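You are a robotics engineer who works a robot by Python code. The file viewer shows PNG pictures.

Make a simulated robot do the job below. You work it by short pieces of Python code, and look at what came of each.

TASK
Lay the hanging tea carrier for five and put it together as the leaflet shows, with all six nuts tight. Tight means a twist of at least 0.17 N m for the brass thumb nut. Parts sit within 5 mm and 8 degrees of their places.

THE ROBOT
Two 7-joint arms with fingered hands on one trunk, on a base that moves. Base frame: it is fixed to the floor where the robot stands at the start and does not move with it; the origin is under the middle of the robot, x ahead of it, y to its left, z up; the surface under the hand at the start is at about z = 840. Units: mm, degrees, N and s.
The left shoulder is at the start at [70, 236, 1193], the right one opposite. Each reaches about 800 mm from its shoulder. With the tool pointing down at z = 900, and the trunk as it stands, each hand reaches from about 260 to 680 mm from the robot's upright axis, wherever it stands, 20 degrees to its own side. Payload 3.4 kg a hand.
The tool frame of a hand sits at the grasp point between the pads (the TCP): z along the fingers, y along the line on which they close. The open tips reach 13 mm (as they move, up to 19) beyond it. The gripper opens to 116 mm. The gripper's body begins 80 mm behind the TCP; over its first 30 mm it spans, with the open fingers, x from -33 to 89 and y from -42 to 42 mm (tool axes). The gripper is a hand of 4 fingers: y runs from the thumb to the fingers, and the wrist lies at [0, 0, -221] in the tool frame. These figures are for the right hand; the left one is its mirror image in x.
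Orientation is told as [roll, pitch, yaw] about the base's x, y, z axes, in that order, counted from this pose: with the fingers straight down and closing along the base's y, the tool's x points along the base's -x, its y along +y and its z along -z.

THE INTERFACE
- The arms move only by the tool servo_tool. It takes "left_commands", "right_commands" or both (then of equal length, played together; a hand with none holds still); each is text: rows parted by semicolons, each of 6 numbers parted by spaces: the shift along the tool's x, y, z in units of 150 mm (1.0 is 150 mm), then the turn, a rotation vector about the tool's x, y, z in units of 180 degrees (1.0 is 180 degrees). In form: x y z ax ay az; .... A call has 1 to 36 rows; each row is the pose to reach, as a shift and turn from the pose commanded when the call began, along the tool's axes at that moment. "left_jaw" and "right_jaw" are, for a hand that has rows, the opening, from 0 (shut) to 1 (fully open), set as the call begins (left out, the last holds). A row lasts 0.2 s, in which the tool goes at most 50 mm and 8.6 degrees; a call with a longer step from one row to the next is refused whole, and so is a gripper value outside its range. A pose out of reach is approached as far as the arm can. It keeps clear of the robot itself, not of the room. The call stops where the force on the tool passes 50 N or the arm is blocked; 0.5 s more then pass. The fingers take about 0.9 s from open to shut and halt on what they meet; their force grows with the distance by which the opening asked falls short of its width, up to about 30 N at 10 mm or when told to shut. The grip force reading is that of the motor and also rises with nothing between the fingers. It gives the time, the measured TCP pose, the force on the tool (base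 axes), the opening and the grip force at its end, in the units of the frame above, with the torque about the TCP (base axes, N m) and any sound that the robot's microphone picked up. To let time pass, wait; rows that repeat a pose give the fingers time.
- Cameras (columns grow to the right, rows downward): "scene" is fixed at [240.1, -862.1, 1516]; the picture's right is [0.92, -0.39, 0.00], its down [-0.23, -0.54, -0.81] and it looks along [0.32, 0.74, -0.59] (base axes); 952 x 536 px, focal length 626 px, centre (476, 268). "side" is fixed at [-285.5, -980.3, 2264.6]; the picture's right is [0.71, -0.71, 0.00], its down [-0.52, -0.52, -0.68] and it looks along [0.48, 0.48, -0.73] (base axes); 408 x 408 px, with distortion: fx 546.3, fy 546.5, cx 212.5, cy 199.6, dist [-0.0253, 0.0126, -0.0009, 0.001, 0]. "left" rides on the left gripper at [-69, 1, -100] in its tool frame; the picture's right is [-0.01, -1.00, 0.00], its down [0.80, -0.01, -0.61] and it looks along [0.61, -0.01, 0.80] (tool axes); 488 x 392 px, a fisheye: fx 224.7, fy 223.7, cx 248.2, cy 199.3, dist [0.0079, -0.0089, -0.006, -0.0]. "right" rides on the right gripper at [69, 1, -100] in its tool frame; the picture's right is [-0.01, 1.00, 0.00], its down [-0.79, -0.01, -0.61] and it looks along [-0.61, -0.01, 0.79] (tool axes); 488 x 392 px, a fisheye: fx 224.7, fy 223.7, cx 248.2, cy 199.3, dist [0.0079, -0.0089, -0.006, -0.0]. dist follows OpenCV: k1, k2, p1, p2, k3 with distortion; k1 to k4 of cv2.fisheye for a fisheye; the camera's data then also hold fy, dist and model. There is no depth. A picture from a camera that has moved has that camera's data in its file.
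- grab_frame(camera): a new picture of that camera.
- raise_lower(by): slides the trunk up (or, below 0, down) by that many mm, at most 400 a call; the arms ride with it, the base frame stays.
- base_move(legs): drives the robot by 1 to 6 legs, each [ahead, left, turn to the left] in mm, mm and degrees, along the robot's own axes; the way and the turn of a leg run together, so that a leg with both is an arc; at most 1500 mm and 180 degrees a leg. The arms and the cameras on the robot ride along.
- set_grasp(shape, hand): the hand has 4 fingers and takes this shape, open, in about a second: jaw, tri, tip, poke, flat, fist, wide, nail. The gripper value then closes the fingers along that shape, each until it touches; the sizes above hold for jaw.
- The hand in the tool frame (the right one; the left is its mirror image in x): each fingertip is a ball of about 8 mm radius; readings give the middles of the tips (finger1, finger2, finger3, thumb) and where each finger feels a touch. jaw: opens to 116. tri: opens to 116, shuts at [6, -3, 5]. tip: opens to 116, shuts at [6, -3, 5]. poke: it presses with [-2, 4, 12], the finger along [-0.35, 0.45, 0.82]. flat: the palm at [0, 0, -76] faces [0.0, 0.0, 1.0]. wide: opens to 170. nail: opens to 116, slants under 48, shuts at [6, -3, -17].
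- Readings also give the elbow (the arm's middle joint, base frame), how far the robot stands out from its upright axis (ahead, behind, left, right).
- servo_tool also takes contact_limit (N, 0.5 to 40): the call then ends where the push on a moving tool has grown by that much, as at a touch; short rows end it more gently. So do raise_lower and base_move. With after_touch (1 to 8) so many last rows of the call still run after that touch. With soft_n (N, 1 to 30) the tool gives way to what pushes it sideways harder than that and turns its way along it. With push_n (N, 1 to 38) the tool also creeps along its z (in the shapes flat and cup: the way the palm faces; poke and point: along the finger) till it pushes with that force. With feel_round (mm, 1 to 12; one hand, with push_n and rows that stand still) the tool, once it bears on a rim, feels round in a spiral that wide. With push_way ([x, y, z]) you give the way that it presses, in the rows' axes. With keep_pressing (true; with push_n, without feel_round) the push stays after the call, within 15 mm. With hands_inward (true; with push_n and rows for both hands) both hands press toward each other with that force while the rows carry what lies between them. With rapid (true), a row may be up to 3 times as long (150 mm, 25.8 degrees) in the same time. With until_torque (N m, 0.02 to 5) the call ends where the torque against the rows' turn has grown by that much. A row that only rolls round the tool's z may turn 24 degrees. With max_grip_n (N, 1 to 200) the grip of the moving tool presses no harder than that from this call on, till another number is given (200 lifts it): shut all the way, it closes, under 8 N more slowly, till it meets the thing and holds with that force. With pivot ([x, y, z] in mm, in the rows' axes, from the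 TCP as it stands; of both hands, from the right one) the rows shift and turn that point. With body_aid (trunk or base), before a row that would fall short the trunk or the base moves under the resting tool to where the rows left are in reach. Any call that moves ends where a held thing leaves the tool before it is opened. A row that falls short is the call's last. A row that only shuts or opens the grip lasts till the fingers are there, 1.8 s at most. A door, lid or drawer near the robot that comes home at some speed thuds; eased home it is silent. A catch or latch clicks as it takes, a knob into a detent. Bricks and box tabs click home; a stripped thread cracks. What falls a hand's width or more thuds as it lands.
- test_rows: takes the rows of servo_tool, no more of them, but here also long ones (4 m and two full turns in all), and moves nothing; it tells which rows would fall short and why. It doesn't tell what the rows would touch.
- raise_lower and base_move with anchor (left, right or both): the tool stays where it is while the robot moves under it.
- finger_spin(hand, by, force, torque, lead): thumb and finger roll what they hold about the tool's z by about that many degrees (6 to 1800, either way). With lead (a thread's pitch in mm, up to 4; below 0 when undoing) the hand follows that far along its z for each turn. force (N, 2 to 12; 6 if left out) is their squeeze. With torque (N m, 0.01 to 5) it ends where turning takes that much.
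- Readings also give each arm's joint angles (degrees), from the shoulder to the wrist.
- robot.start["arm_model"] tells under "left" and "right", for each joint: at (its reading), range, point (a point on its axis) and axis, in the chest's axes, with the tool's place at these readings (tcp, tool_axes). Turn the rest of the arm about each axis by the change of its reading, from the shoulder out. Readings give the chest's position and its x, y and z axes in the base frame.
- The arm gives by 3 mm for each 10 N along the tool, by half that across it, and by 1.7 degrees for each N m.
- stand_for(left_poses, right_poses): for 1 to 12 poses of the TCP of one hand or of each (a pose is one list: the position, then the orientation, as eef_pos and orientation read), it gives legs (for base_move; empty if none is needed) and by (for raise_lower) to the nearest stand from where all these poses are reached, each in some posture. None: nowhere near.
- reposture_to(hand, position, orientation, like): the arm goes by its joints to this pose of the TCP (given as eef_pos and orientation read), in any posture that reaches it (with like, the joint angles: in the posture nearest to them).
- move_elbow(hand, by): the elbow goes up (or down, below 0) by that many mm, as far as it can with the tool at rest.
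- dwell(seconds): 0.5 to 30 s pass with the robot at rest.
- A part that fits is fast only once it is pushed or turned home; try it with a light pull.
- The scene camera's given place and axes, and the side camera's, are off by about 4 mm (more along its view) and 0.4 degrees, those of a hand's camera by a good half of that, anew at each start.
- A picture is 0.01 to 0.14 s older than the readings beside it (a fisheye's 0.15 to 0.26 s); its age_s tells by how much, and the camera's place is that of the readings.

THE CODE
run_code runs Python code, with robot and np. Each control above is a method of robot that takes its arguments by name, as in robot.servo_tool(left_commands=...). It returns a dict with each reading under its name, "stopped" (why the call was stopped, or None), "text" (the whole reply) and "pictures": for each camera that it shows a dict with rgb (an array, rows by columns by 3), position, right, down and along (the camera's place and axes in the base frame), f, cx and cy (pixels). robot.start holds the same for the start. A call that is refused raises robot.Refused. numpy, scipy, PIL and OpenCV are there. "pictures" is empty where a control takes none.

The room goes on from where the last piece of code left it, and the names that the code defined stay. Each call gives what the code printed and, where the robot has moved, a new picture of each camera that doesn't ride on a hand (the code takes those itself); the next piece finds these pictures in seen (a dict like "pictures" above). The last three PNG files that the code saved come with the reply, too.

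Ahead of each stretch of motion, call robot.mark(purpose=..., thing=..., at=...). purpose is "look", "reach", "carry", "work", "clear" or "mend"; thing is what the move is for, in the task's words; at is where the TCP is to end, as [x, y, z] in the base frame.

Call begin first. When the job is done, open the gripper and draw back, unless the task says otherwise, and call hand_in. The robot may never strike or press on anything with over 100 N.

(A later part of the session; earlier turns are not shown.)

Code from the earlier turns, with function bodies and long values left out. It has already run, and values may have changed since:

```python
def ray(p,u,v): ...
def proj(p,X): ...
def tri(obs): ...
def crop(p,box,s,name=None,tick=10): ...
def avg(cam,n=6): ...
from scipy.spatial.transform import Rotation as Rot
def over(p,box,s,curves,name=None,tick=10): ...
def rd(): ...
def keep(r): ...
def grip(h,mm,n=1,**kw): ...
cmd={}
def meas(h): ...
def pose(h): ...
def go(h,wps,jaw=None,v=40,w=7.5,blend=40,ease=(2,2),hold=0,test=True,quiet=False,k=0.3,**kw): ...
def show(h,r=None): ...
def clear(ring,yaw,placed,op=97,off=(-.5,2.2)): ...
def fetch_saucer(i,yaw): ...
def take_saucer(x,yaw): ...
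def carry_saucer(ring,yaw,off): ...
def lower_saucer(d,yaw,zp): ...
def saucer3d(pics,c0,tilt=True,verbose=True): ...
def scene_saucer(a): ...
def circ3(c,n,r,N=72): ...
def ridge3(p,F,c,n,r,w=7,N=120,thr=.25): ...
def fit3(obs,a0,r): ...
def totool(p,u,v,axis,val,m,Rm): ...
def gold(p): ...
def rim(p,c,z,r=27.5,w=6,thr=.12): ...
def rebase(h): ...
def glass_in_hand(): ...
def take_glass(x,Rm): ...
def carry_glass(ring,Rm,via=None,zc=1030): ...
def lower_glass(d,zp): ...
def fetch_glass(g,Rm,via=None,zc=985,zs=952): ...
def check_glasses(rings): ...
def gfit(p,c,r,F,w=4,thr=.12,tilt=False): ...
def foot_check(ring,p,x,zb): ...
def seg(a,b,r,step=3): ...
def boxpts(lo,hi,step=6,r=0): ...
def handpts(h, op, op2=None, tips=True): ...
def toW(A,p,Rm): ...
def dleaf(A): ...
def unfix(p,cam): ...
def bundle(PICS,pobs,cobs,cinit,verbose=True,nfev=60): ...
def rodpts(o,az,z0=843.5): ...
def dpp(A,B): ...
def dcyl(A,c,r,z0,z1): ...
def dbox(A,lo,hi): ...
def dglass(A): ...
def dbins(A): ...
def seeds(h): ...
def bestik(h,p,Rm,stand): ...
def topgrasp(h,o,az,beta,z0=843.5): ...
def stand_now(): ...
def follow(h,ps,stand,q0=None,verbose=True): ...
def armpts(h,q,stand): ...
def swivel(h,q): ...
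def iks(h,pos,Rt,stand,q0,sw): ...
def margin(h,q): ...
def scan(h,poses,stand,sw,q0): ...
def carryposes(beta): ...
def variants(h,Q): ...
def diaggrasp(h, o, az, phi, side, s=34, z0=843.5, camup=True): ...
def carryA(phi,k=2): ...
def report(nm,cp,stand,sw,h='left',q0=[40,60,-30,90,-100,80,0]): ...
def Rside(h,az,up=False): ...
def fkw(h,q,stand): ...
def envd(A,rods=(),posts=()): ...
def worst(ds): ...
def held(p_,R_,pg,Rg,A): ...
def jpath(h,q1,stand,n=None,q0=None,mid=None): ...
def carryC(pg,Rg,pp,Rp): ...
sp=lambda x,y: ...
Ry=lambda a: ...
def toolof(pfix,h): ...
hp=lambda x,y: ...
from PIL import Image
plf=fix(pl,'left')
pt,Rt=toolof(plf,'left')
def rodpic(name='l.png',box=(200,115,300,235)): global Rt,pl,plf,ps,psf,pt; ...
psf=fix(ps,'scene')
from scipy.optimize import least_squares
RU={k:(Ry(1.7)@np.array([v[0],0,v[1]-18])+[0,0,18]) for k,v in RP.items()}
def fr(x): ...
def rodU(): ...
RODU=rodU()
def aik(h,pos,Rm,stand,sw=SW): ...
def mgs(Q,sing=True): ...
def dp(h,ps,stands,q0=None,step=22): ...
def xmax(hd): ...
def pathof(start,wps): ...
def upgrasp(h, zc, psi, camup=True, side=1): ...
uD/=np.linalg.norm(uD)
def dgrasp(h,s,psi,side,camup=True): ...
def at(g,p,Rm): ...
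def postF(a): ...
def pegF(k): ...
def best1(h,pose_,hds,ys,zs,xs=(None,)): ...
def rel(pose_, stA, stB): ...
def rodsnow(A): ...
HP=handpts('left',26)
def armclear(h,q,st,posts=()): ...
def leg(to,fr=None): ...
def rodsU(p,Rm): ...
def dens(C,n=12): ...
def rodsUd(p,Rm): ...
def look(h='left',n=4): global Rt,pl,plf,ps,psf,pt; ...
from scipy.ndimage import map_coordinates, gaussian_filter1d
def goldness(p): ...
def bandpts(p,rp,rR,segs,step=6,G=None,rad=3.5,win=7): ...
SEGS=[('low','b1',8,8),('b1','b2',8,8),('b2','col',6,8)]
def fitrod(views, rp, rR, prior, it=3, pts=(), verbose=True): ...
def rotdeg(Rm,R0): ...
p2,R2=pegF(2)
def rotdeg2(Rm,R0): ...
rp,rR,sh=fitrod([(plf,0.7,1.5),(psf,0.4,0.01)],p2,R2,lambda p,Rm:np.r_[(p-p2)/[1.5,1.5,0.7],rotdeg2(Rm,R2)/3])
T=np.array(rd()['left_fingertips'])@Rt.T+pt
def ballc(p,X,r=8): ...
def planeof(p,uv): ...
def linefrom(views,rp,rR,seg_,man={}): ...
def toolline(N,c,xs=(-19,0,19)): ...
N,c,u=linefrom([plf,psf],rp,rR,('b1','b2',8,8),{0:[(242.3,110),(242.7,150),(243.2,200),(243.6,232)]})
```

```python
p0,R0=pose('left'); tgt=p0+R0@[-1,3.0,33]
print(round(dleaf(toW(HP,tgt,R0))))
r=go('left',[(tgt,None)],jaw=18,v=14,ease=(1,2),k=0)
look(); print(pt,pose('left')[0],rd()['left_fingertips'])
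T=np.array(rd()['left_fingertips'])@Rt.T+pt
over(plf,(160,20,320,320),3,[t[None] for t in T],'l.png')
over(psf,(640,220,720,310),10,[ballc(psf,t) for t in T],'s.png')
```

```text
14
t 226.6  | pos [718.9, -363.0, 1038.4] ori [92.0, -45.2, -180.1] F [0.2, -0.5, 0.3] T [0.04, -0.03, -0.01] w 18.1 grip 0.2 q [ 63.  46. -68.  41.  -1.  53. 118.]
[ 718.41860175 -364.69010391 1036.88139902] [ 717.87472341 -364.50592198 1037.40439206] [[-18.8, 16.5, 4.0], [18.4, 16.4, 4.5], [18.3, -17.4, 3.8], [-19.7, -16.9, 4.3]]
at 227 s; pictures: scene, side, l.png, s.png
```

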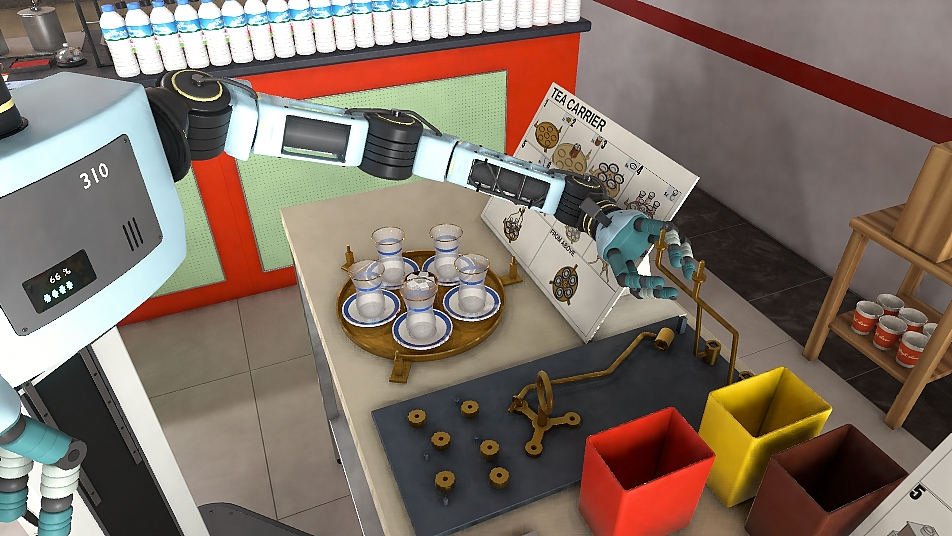

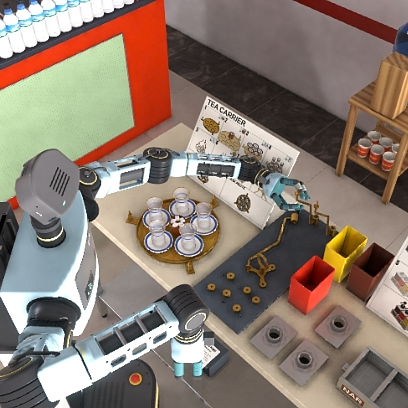

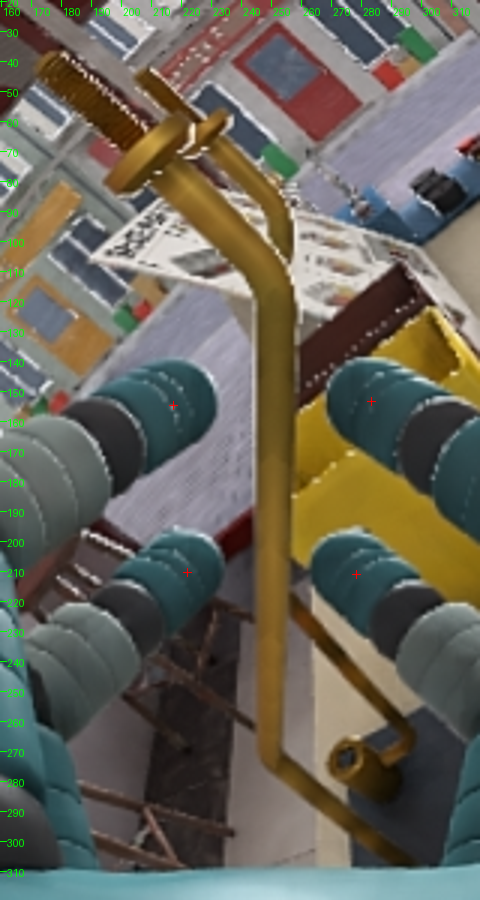

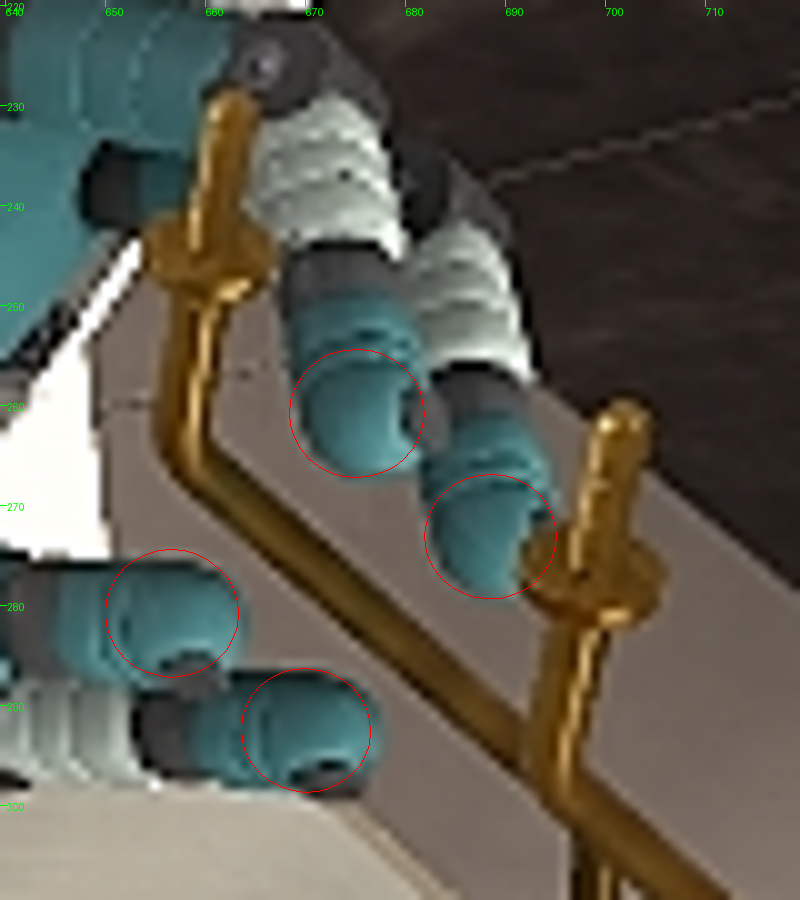

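```python
KP=dict(b2=(-39.7,3.3,38.1),b1=(81.9,2.7,37.7),col=(-61.1,23.5,37.0),tip=(-76.9,37.8,37.5))
old=dict(b2=(242.3,99.5),b1=(243.7,240.3),col=(208.2,66),tip=(183,42.5))
new=dict(b2=(251.3,113.5),b1=(249.3,271.3),col=(210.3,70.5),tip=(175.5,41.5))
def tproj(Xt_): return proj(plf,np.atleast_2d(Xt_)@Rt.T+pt)
def f(x): return np.ravel([tproj(np.array(KP[k])+x)[0]-tproj(KP[k])[0]-(np.array(new[k])-old[k]) for k in KP])
s=least_squares(f,[0,0,-33.]); print(s.x,s.fun.round(1)); print({k:(np.array(v)+s.x).round(1) for k,v in KP.items()})
for nm,o in dict(b2=(new['b2'],(657.3,265.2)),b1=(new['b1'],(699.3,302.3)),col=(new['col'],(660.3,244.3)),tip=(new['tip'],(662.6,229.6))).items():
    X,e=tri([(plf,*o[0]),(psf,*o[1])]); print(nm,X.round(1),e,(Rt.T@(X-pt)).round(1))
```

```text
[  0.61033831  -5.17644824 -32.0073578 ] [ 1.2  1.   0.7 -1.4 -1.8  0.5  0.2 -1. ]
{'b2': array([-39.1,  -1.9,   6.1]), 'b1': array([82.5, -2.5,  5.7]), 'col': array([-60.5,  18.3,   5. ]), 'tip': array([-76.3,  32.6,   5.5])}
b2 [ 689.4 -369.2 1064.5] [0.8, 0.8] [-40.1  -1.1   4.6]
b1 [ 775.3 -368.9  978. ] [0.8, 0.8] [81.8 -1.6  3.9]
col [ 688.3 -367.3 1093.1] [0.7, 0.7] [-61.   18.4   3.5]
tip [ 688.1 -366.8 1114. ] [0.5, 0.5] [-76.   33.    3.5]
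at 227 s; pictures: none, as the robot has not moved
```

```python
r=grip('left',0,n=1,max_grip_n=7); print(r['left_fingertips'])
robot.mark(purpose='carry',thing='rod',at=[718,-364,1047])
p0,R0=pose('left')
r=go('left',[(p0+[0,0,10],Ry(-3)@R0)],jaw=0,v=4,w=1.2,ease=(1,1),hold=4,k=0,max_grip_n=13,contact_limit=8)
print(r['left_fingertips'])
look(); print(pt,pose('left')[0])
T=np.array(rd()['left_fingertips'])@Rt.T+pt
over(plf,(160,20,320,320),3,[t[None] for t in T],'l.png')
over(psf,(640,210,740,380),5,rodsUd(pegF(2)[0]+[0,0,10],pegF(2)[1]),'s.png')
```

```text
t 227.9  | pos [718.6, -362.9, 1038.2] ori [91.9, -45.1, -180.0] F [-0.3, -0.5, 0.3] T [0.0, -0.05, -0.02] w 2.4 grip 6.9 q [ 63.  46. -68.  41.  -1.  53. 117.]
      left_mean force: [-0.11, 0.11, 0.09] / left_touch: [[-19.1, 4.0, 2.0], [18.4, 4.5, 2.9], [19.5, -3.4, 1.9], [-19.0, -2.1, 1.7]]
[[-19.2, 9.7, 3.6], [19.5, 9.3, 4.5], [18.1, -8.1, 4.3], [-19.0, -7.9, 2.8]]
t 228.9 STOP:stopped in row 2 (left hand): the force on the tool changed by as much as was asked; the commanded pose now lies on the row's line, as far along as the tool got | pos [717.6, -369.2, 1038.4] ori [92.3, -44.9, 179.6] F [2.4, -6.8, 1.4] T [-0.1, -0.02, -0.14] w 1.0 grip 12.8 q [ 63.  45. -68.  40.  -2.  53. 117.]
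      left_touch: [-, [18.4, 3.8, -7.8], [19.4, -1.5, -7.9], -]
[[-19.5, 4.9, 1.6], [18.5, 3.3, 1.6], [19.4, -1.4, 0.8], [-18.9, -4.1, 3.0]]
[ 718.67051917 -367.93699544 1038.56979823] [ 717.6 -369.2 1038.4]
at 229 s; pictures: scene, side, l.png, s.png
```

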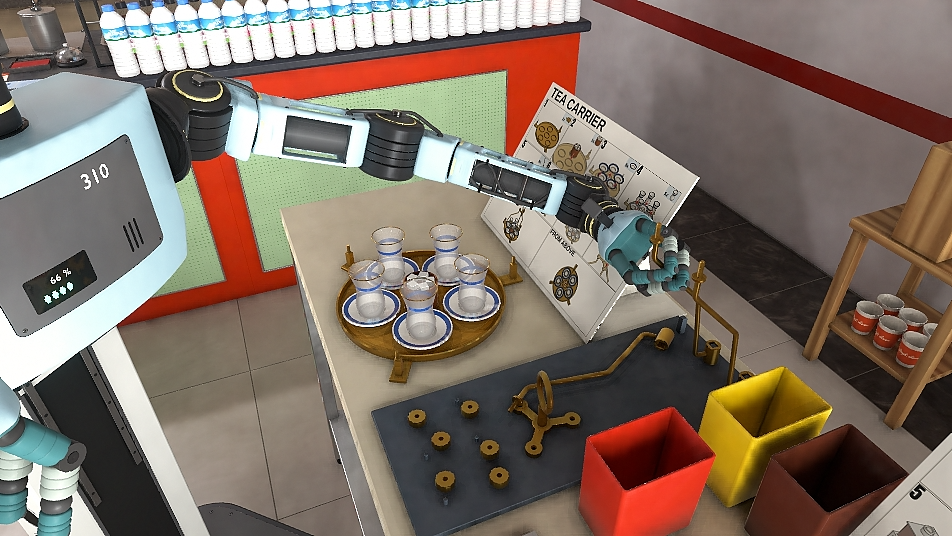

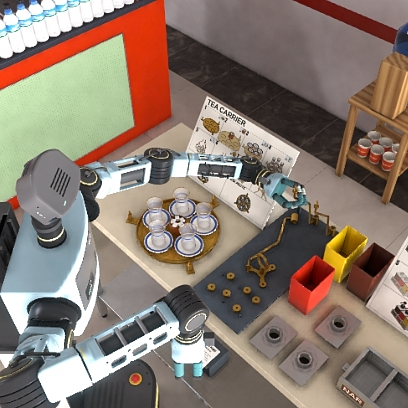

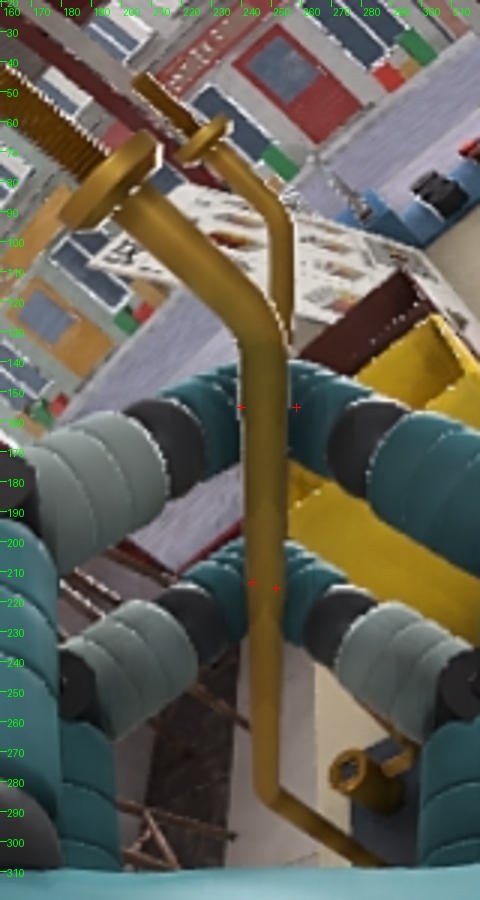

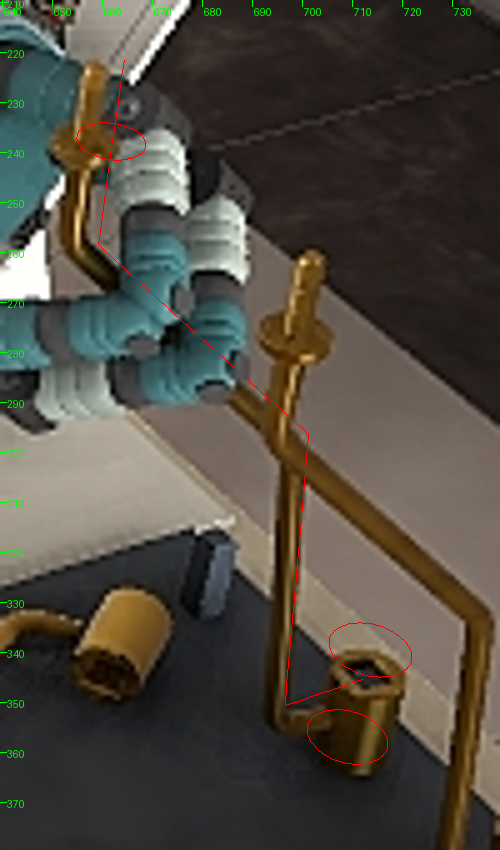

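```python
robot.mark(purpose='mend',thing='rod',at=[718,-364,1038])
r=grip('left',20,n=1)
r=keep(robot.set_grasp(shape='nail',hand='right')); show('right'); print(r['right_fingertips'])
pr0=avg('right',3); ps0=avg('scene',3)
r=grip('right',7,n=1); print(r['right_fingertips'])
pr=avg('right',3); ps=avg('scene',3)
Image.fromarray(np.hstack([pr0['rgb'],pr['rgb']])).resize((1464,588),Image.LANCZOS).save('r.png')
crop(pr,(170,110,330,290),6,'r2.png')
Image.fromarray(np.hstack([ps0['rgb'][380:536,:150],ps['rgb'][380:536,:150]])).resize((1200,624),Image.LANCZOS).save('s.png')
```

```text
t 230.4  | pos [718.8, -366.2, 1039.8] ori [92.2, -44.9, 179.7] F [0.4, -0.4, -0.2] T [0.01, -0.01, -0.02] w 20.3 grip 0.0 q [ 63.  45. -68.  40.  -2.  53. 118.]
      left_mean force: [0.49, -1.5, -0.07]
t 231.3  | pos [62.6, -565.3, 1174.9] ori [0.0, 0.1, -44.4] F [-0.4, -0.3, 0.2] T [-0.01, -0.02, -0.01] w 114.7 grip 0.0 q [ -5. 133.  26. 112. -44.  88. 123.]
[[19.0, 64.6, 5.4], [-19.3, 64.3, 5.3], [-19.4, -64.0, 5.5], [18.6, -65.5, 5.1]]
t 234.0  | pos [62.6, -565.3, 1174.9] ori [0.0, 0.1, -44.4] F [0.1, 0.0, -0.6] T [-0.01, 0.03, 0.01] w 6.2 grip 0.2 q [ -5. 133.  26. 112. -44.  88. 123.]
      right_mean force: [0.03, -0.02, 0.08]
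[[19.1, 10.0, -18.8], [-19.0, 11.0, -18.1], [-19.5, -9.8, -18.1], [18.5, -11.2, -17.8]]
at 234 s; pictures: scene, side, r.png, r2.png, s.png
```

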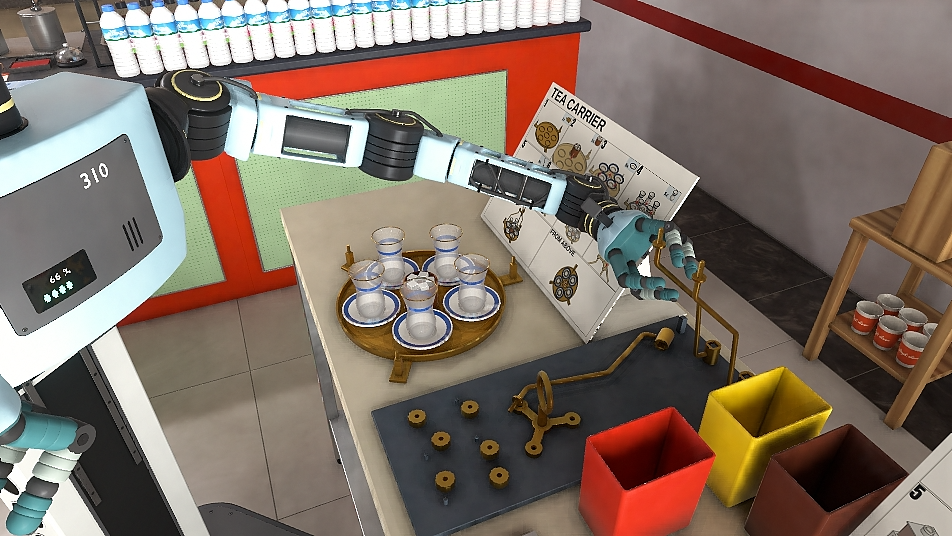

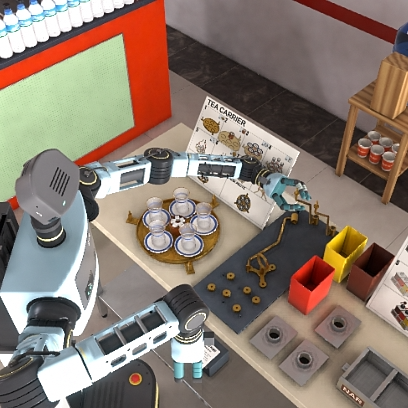

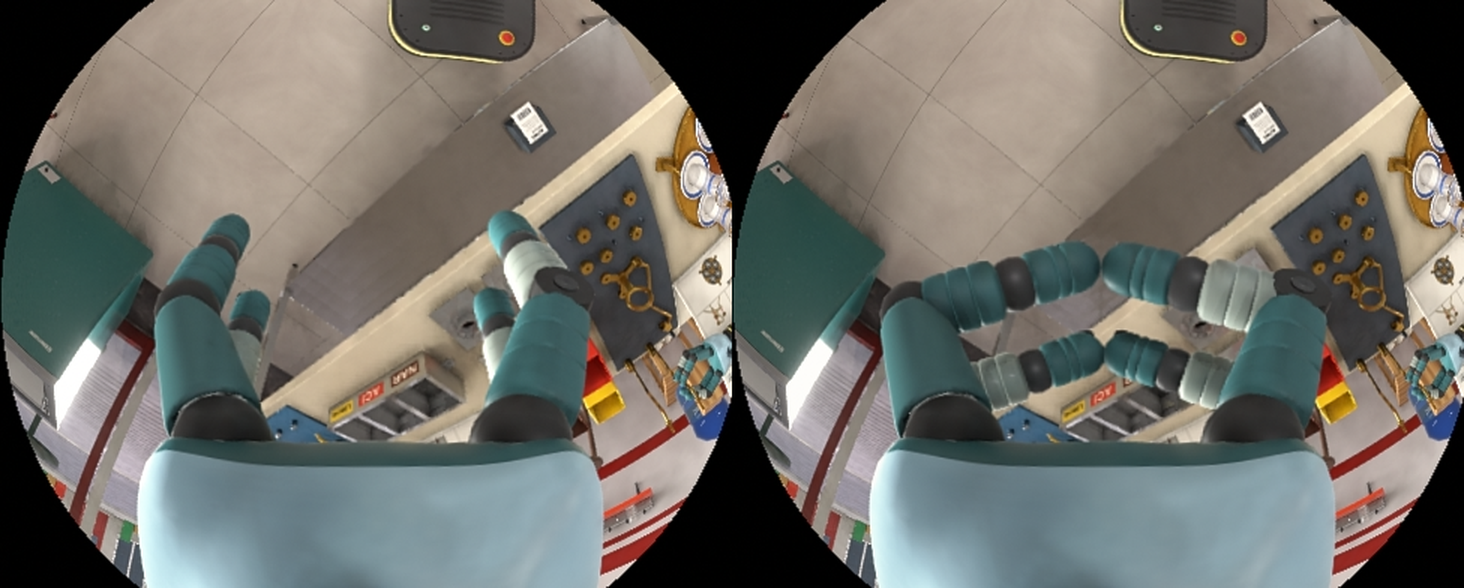

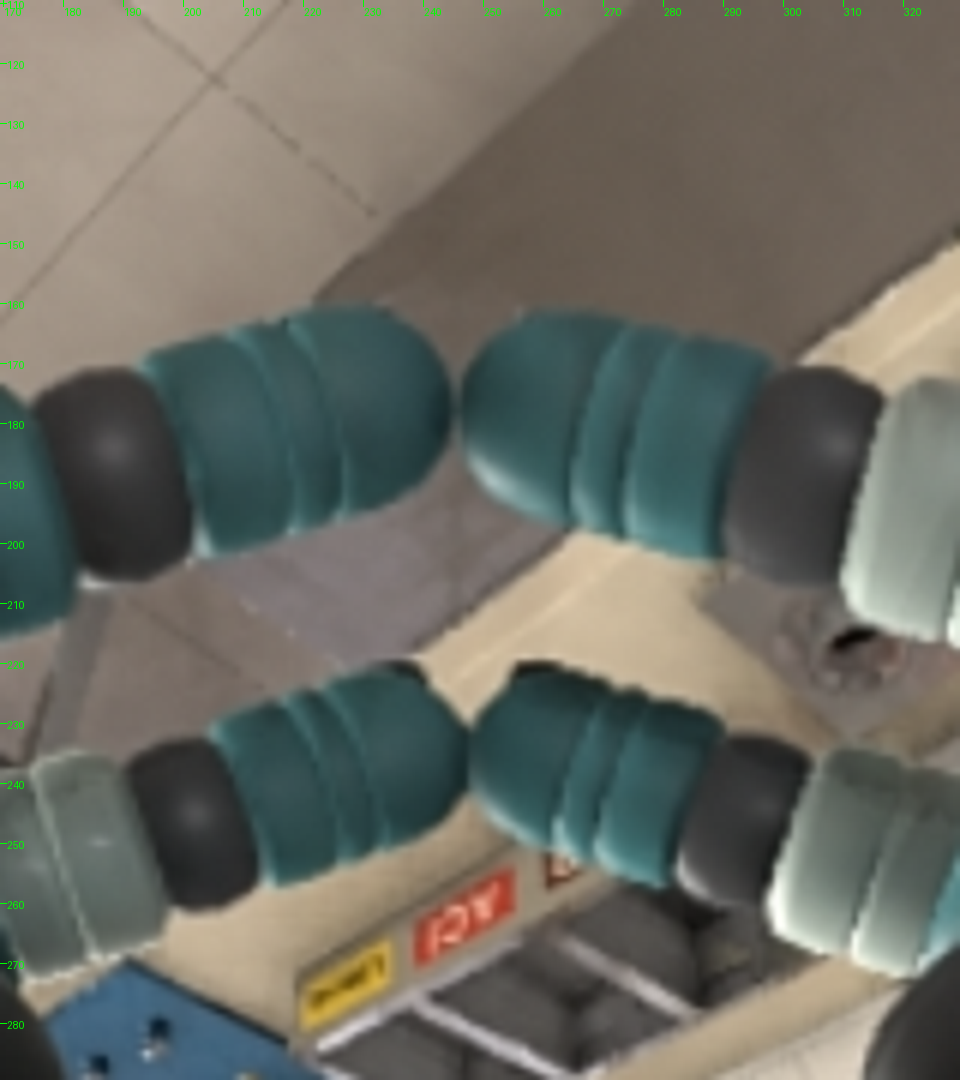

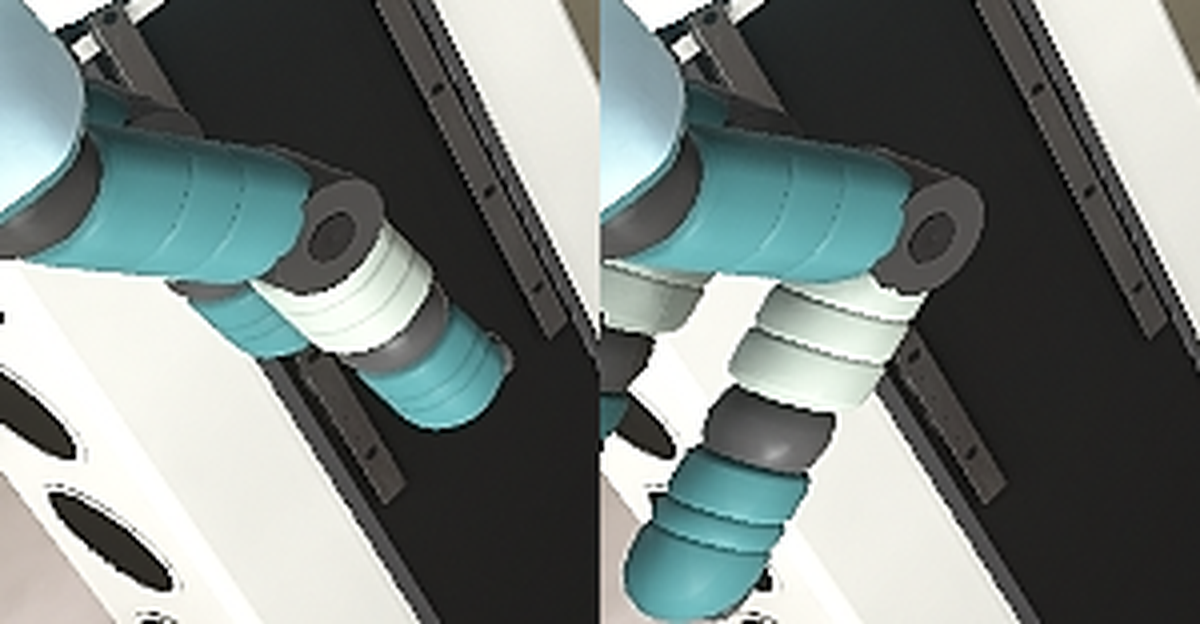

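```python
print(round(dleaf(toW(handpts('left',116),*meas('left')))),round(dpp(toW(handpts('left',116),*meas('left')),toW(RODU,*pegF(2)))))
r=keep(robot.set_grasp(shape='nail',hand='left')); show('left')
look(); print(pt,pose('left')[0],rd()['left_fingertips'])
over(plf,(160,20,320,320),4,[],'l.png')
over(psf,(640,215,720,320),9,[],'s.png')
```

```text
14 45
t 234.9  | pos [718.7, -366.1, 1039.8] ori [92.2, -44.9, 179.7] F [0.3, 0.1, -1.5] T [-0.02, 0.02, -0.01] w 115.4 grip 0.0 q [ 63.  45. -68.  40.  -2.  53. 118.]
[ 717.70718258 -366.22792096 1039.28132048] [ 717.6 -369.2 1038.4] [[-19.0, 63.7, 5.5], [18.1, 63.6, 4.9], [19.3, -64.3, 5.4], [-18.9, -65.0, 5.1]]
at 235 s; pictures: scene, side, l.png, s.png
```

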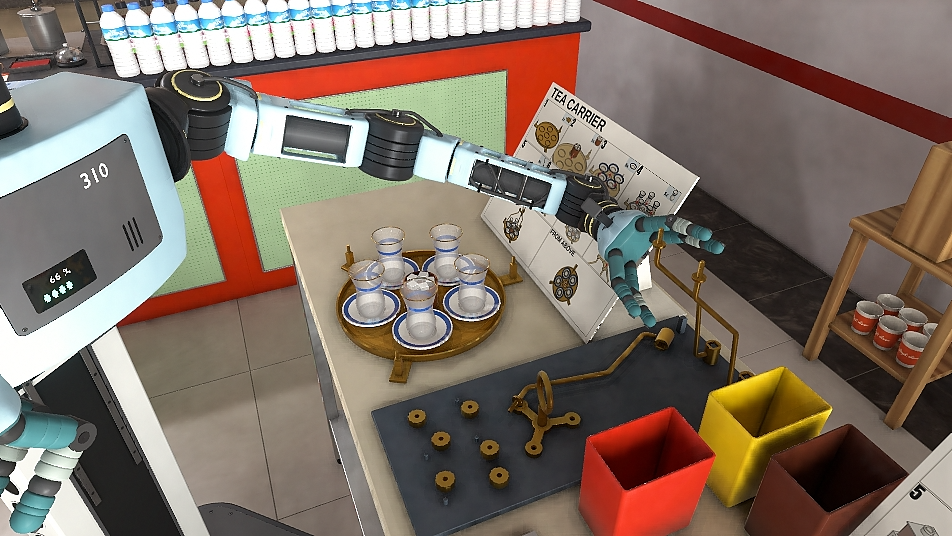

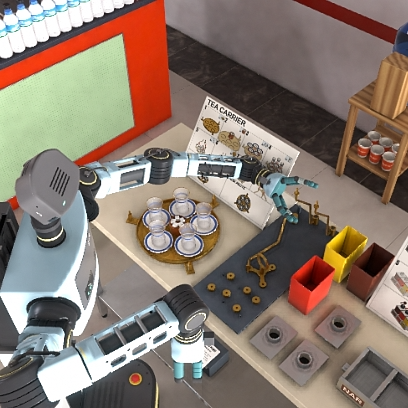

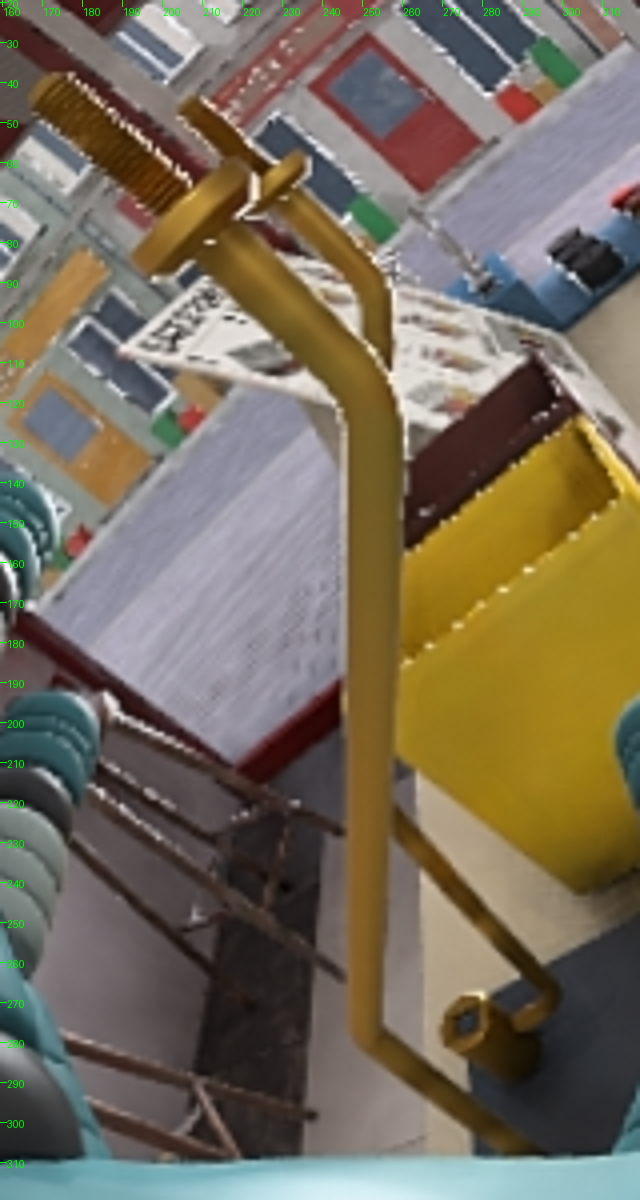

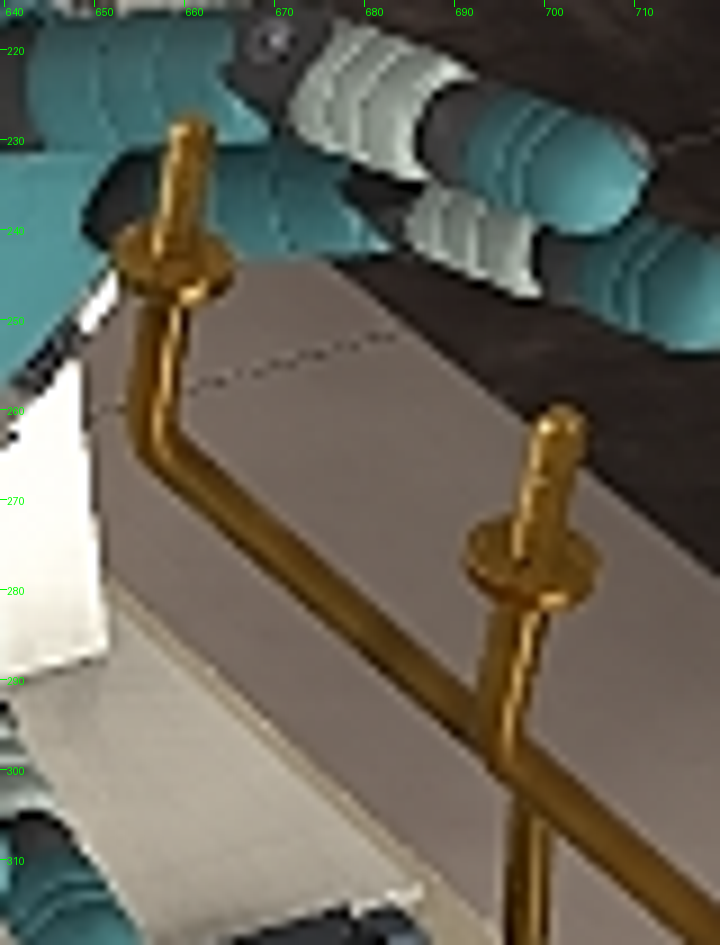

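```python
def kp(o,h='left'):
    R_={}
    for nm,(a,b) in o.items():
        X,e=tri([(plf,*a),(psf,*b)]); R_[nm]=Rt.T@(X-pt); print(nm,X.round(1),e,R_[nm].round(1))
    return R_
K=kp(dict(b2=((252.2,117.5),(656.2,264.0)),b1=((250.7,277.3),(699.0,302.0)),col=((207.3,73.3),(659.0,243.2)),tip=((171.3,42.3),(661.1,228.5))))
new=dict(b2=(252.2,117.5),b1=(250.7,277.3),col=(207.3,73.3),tip=(171.3,42.3))
def f(x): return np.ravel([tproj(Rot.from_rotvec(x[3:]).apply(np.array(KP[k])-[0,0,37.5])+[0,0,37.5]+x[:3])[0]-tproj(KP[k])[0]-(np.array(new[k])-old[k]) for k in KP])
s=least_squares(lambda x:np.r_[f(x),x[3:]*30],[0,0,-33.,0,0,0]); print(s.x[:3],np.degrees(s.x[3:]),s.fun.round(1))
```

```text
b2 [ 688.9 -367.6 1065.6] [0.9, 0.9] [-39.   -1.6   1.5]
b1 [ 776.4 -367.3  977.1] [0.9, 0.9] [85.5 -2.9  0.4]
col [ 688.  -365.4 1094.5] [0.1, 0.1] [-59.9  18.4   0.3]
tip [ 687.3 -364.8 1115.6] [0.5, 0.5] [-75.3  32.9   0.2]
[  1.05911073  -5.26787419 -37.03198111] [-0.64408291  1.10577016 -0.40414281] [ 0.2  0.5  0.2 -0.2 -1.1 -0.1  0.7 -0.3 -0.3  0.6 -0.2]
at 235 s; pictures: none, as the robot has not moved
```

```python
robot.mark(purpose='reach',thing='rod',at=[717,-381,1038])
cmd['left']=(np.array([718.0,-365.0,1039.0]),Rt.copy())
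p0,R0=pose('left')
r=go('left',[(p0+R0@[0,-1.8,16],None)],jaw=15,v=6,ease=(1,1),hold=1,k=0)
look(); print(pt,pose('left')[0],rd()['left_fingertips'])
T=np.array(rd()['left_fingertips'])@Rt.T+pt
over(plf,(150,20,310,320),4,[t[None] for t in T],'l.png')
over(psf,(640,215,720,320),9,[t[None] for t in T],'s.png')
```

```text
t 236.5  | pos [717.3, -380.4, 1037.8] ori [92.2, -44.9, 179.7] F [-0.5, -0.4, 0.5] T [-0.01, -0.04, 0.02] w 20.9 grip 0.1 q [ 64.  42. -69.  36.  -2.  54. 117.]
[ 718.22002825 -380.47244995 1037.16739234] [ 717.04991052 -381.05249675 1038.19087827] [[-19.0, 20.2, -16.6], [18.8, 20.4, -16.6], [18.8, -20.5, -16.6], [-18.3, -17.8, -17.5]]
at 237 s; pictures: scene, side, l.png, s.png
```

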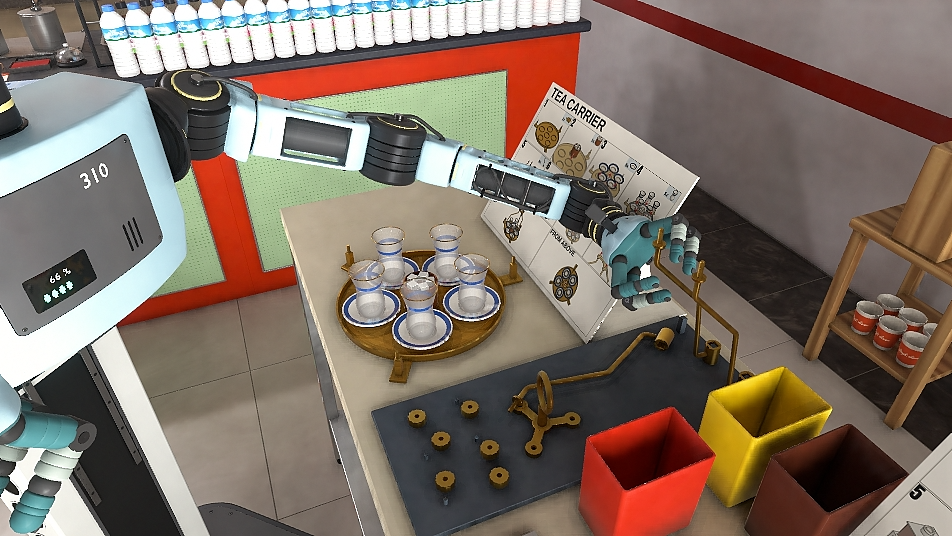

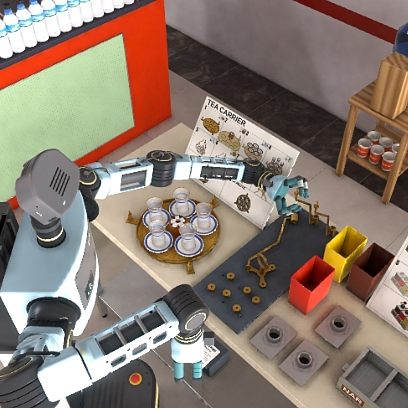

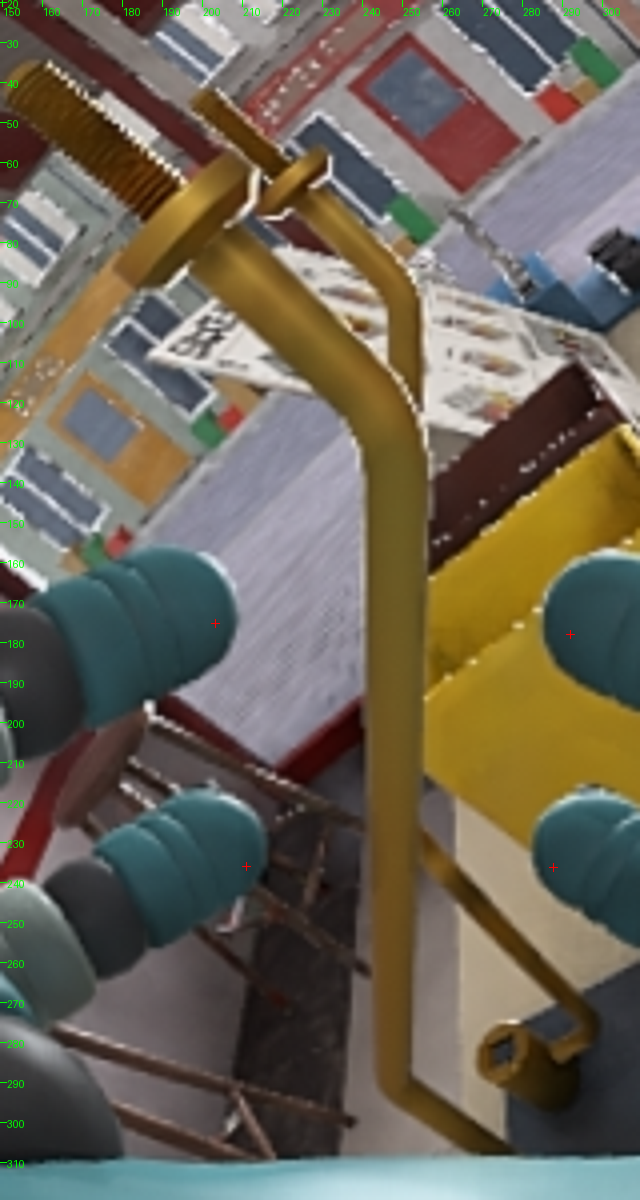

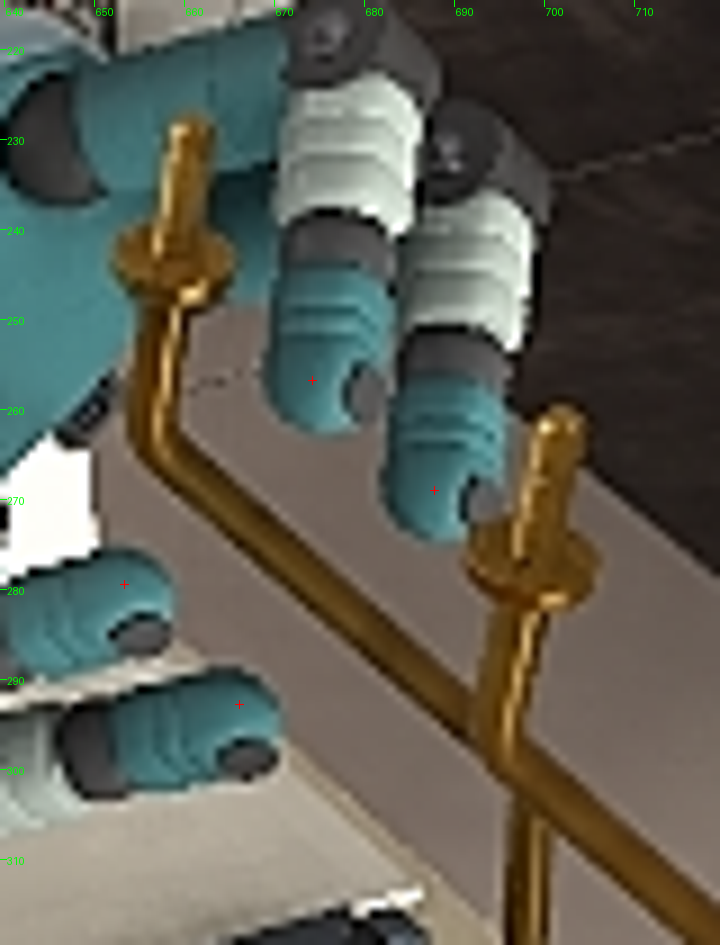

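```python
K=kp(dict(b2=((246.7,126.5),(656.2,264.0)),b1=((247.8,291.5),(699.0,302.0)),col=((196,74.5),(659.0,243.2)),tip=((154,39.5),(661.1,228.5))))
new=dict(b2=(246.7,126.5),b1=(247.8,291.5),col=(196,74.5),tip=(154,39.5))
s=least_squares(lambda x:np.r_[f(x),x[3:]*30],[0,0,-50.,0,0,0]); print(s.x[:3]+[0,3.1,37.5],np.degrees(s.x[3:]),s.fun.round(1))
look(); over(plf,(190,140,310,270),7,[],'l.png')
```

```text
b2 [ 690.1 -366.6 1065. ] [1.4, 1.4] [-39.7   0.4 -13.6]
b1 [ 776.7 -367.3  977.3] [1.3, 1.3] [ 83.6  -0.9 -13.8]
col [ 688.7 -364.7 1093.9] [0.1, 0.1] [-61.   20.  -14.7]
tip [ 688.1 -364.  1115.1] [0.5, 0.5] [-76.4  34.6 -14.9]
[  0.22773786   0.1871503  -13.69717872] [-0.74818045  0.68571524 -0.11585017] [ 1.3 -0.3 -0.3 -0.1 -2.   0.3  0.9  0.  -0.4  0.4 -0.1]
at 237 s; pictures: l.png
```

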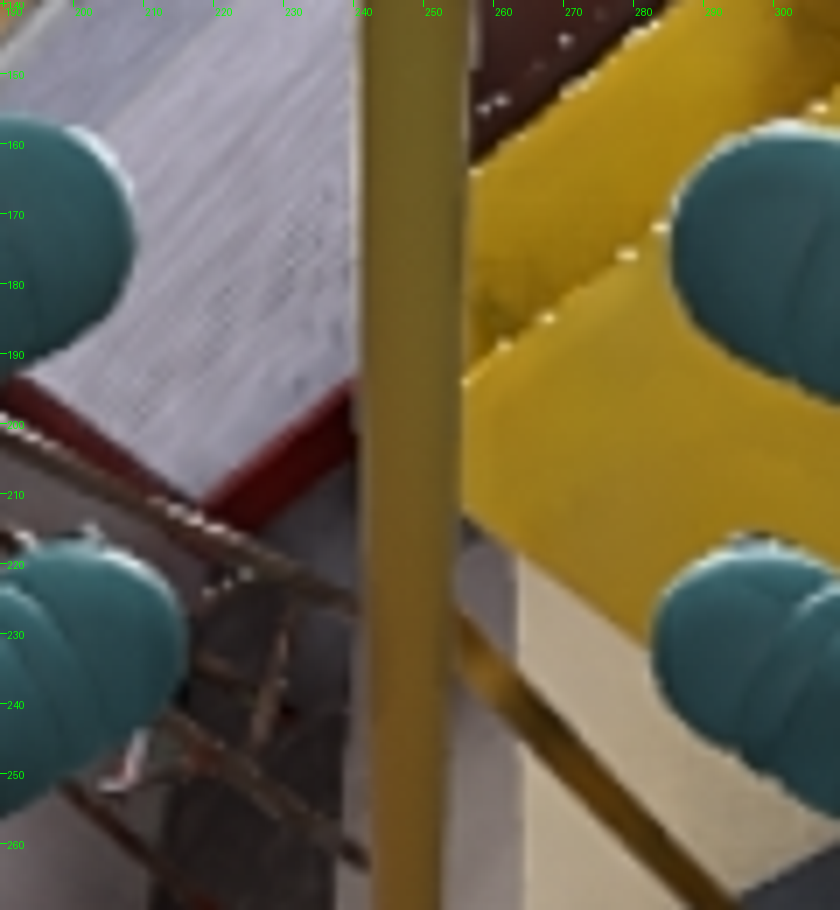

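```python
r=grip('left',0,n=2,max_grip_n=7); print(r['left_fingertips'])
look()
T=np.array(rd()['left_fingertips'])@Rt.T+pt
over(plf,(150,20,310,320),4,[t[None] for t in T],'l.png')
over(psf,(640,215,720,320),9,[t[None] for t in T],'s.png')
```

```text
t 238.2  | pos [717.3, -380.2, 1037.9] ori [92.1, -44.9, 179.6] F [0.0, 0.3, 1.3] T [0.0, -0.01, 0.01] w 0.1 grip 6.9 q [ 64.  42. -69.  36.  -2.  54. 117.]
      left_mean force: [0.12, -0.08, -0.01]
[[-18.0, 6.3, -18.3], [18.7, 6.9, -18.8], [19.0, -4.9, -20.8], [-18.0, -6.4, -18.6]]
at 238 s; pictures: scene, side, l.png, s.png
```

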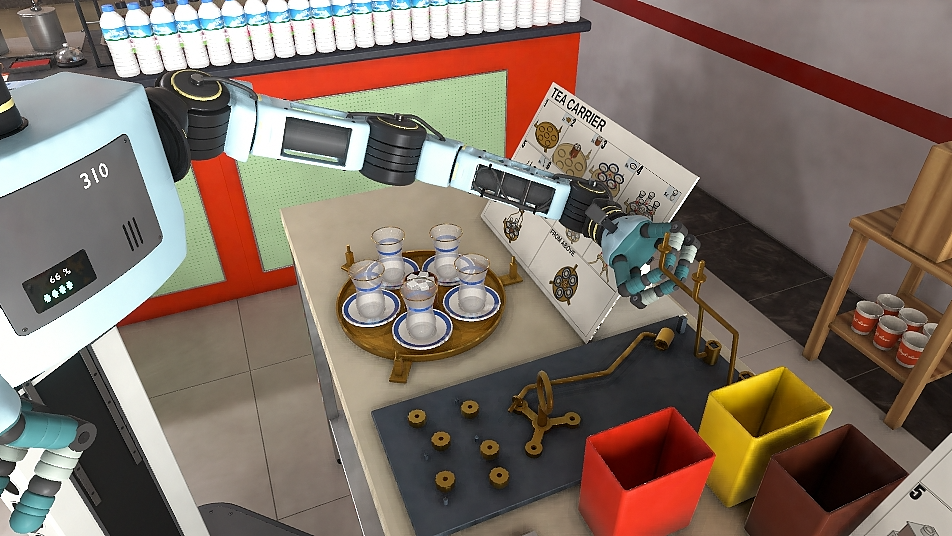

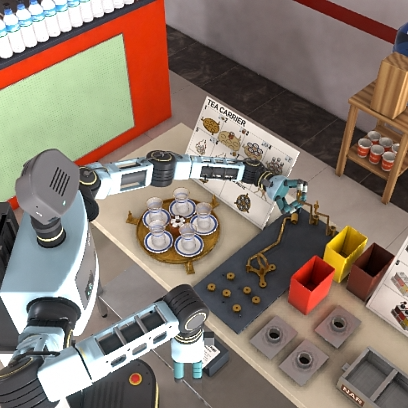

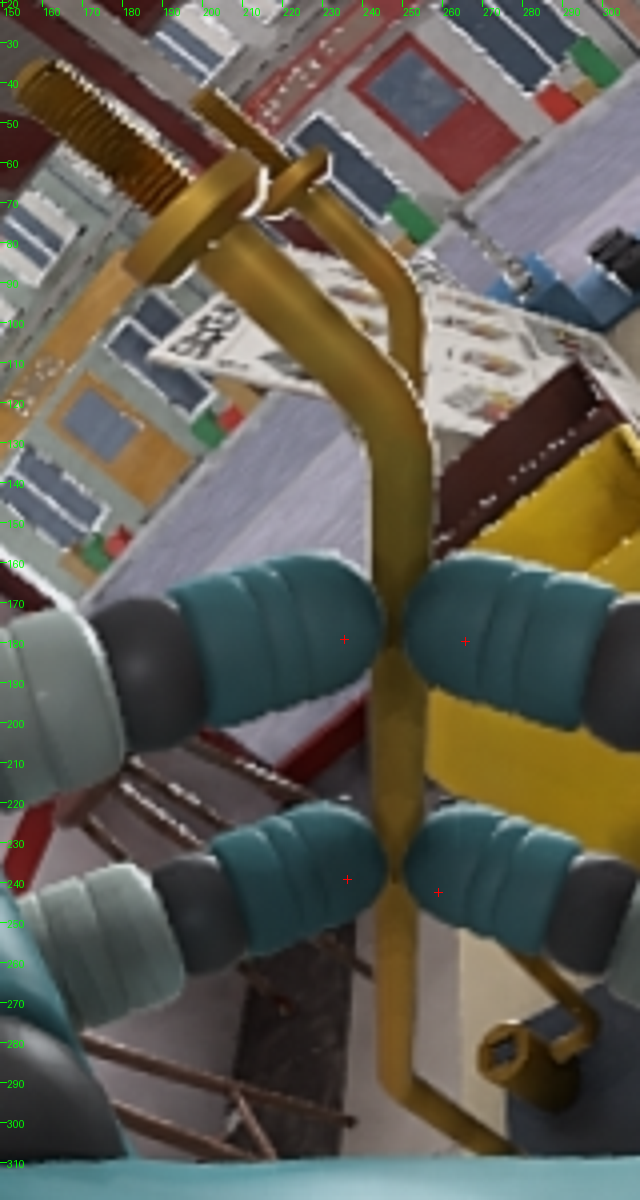

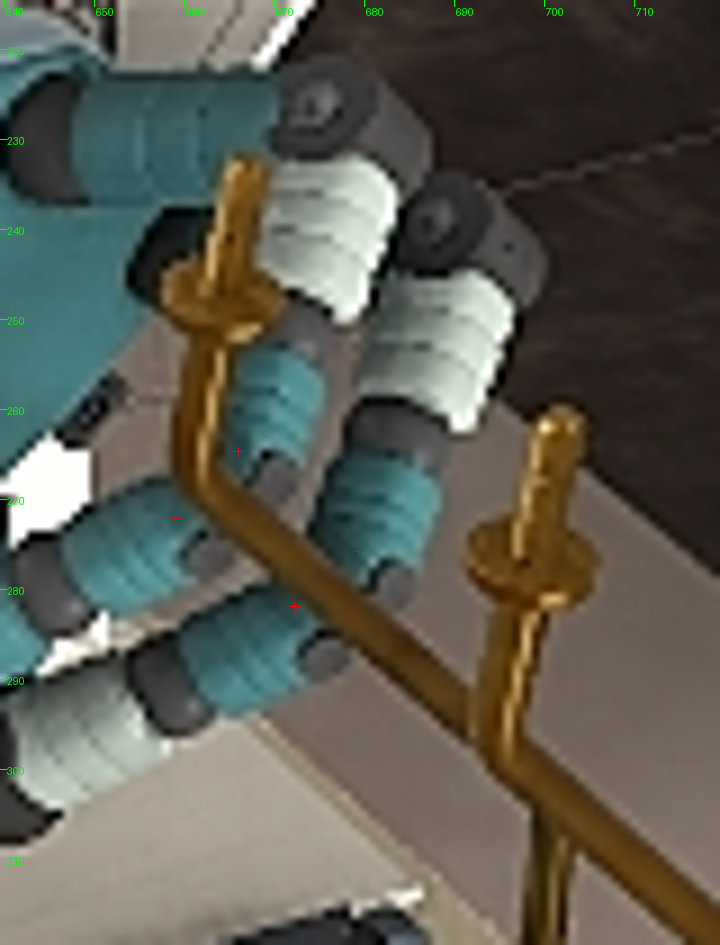

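```python
robot.mark(purpose='mend',thing='rod',at=[718,-370,1038])
r=keep(robot.set_grasp(shape='jaw',hand='left')); show('left')
look(); print(pt,pose('left')[0],rd()['left_fingertips'])
over(plf,(150,20,310,320),4,[],'l.png')
over(psf,(640,215,720,320),9,[],'s.png')
```

```text
t 239.1  | pos [717.2, -380.4, 1037.9] ori [92.2, -44.9, 179.6] F [-0.5, 0.0, 0.1] T [-0.03, 0.0, -0.01] w 113.6 grip 0.0 q [ 64.  42. -69.  36.  -2.  54. 117.]
[ 718.10588316 -380.48273486 1037.27439797] [ 717.04991052 -381.05249675 1038.19087827] [[-19.2, 63.3, 5.4], [18.7, 63.4, 4.3], [19.2, -62.1, 4.9], [-19.3, -64.0, 4.7]]
at 239 s; pictures: scene, side, l.png, s.png
```

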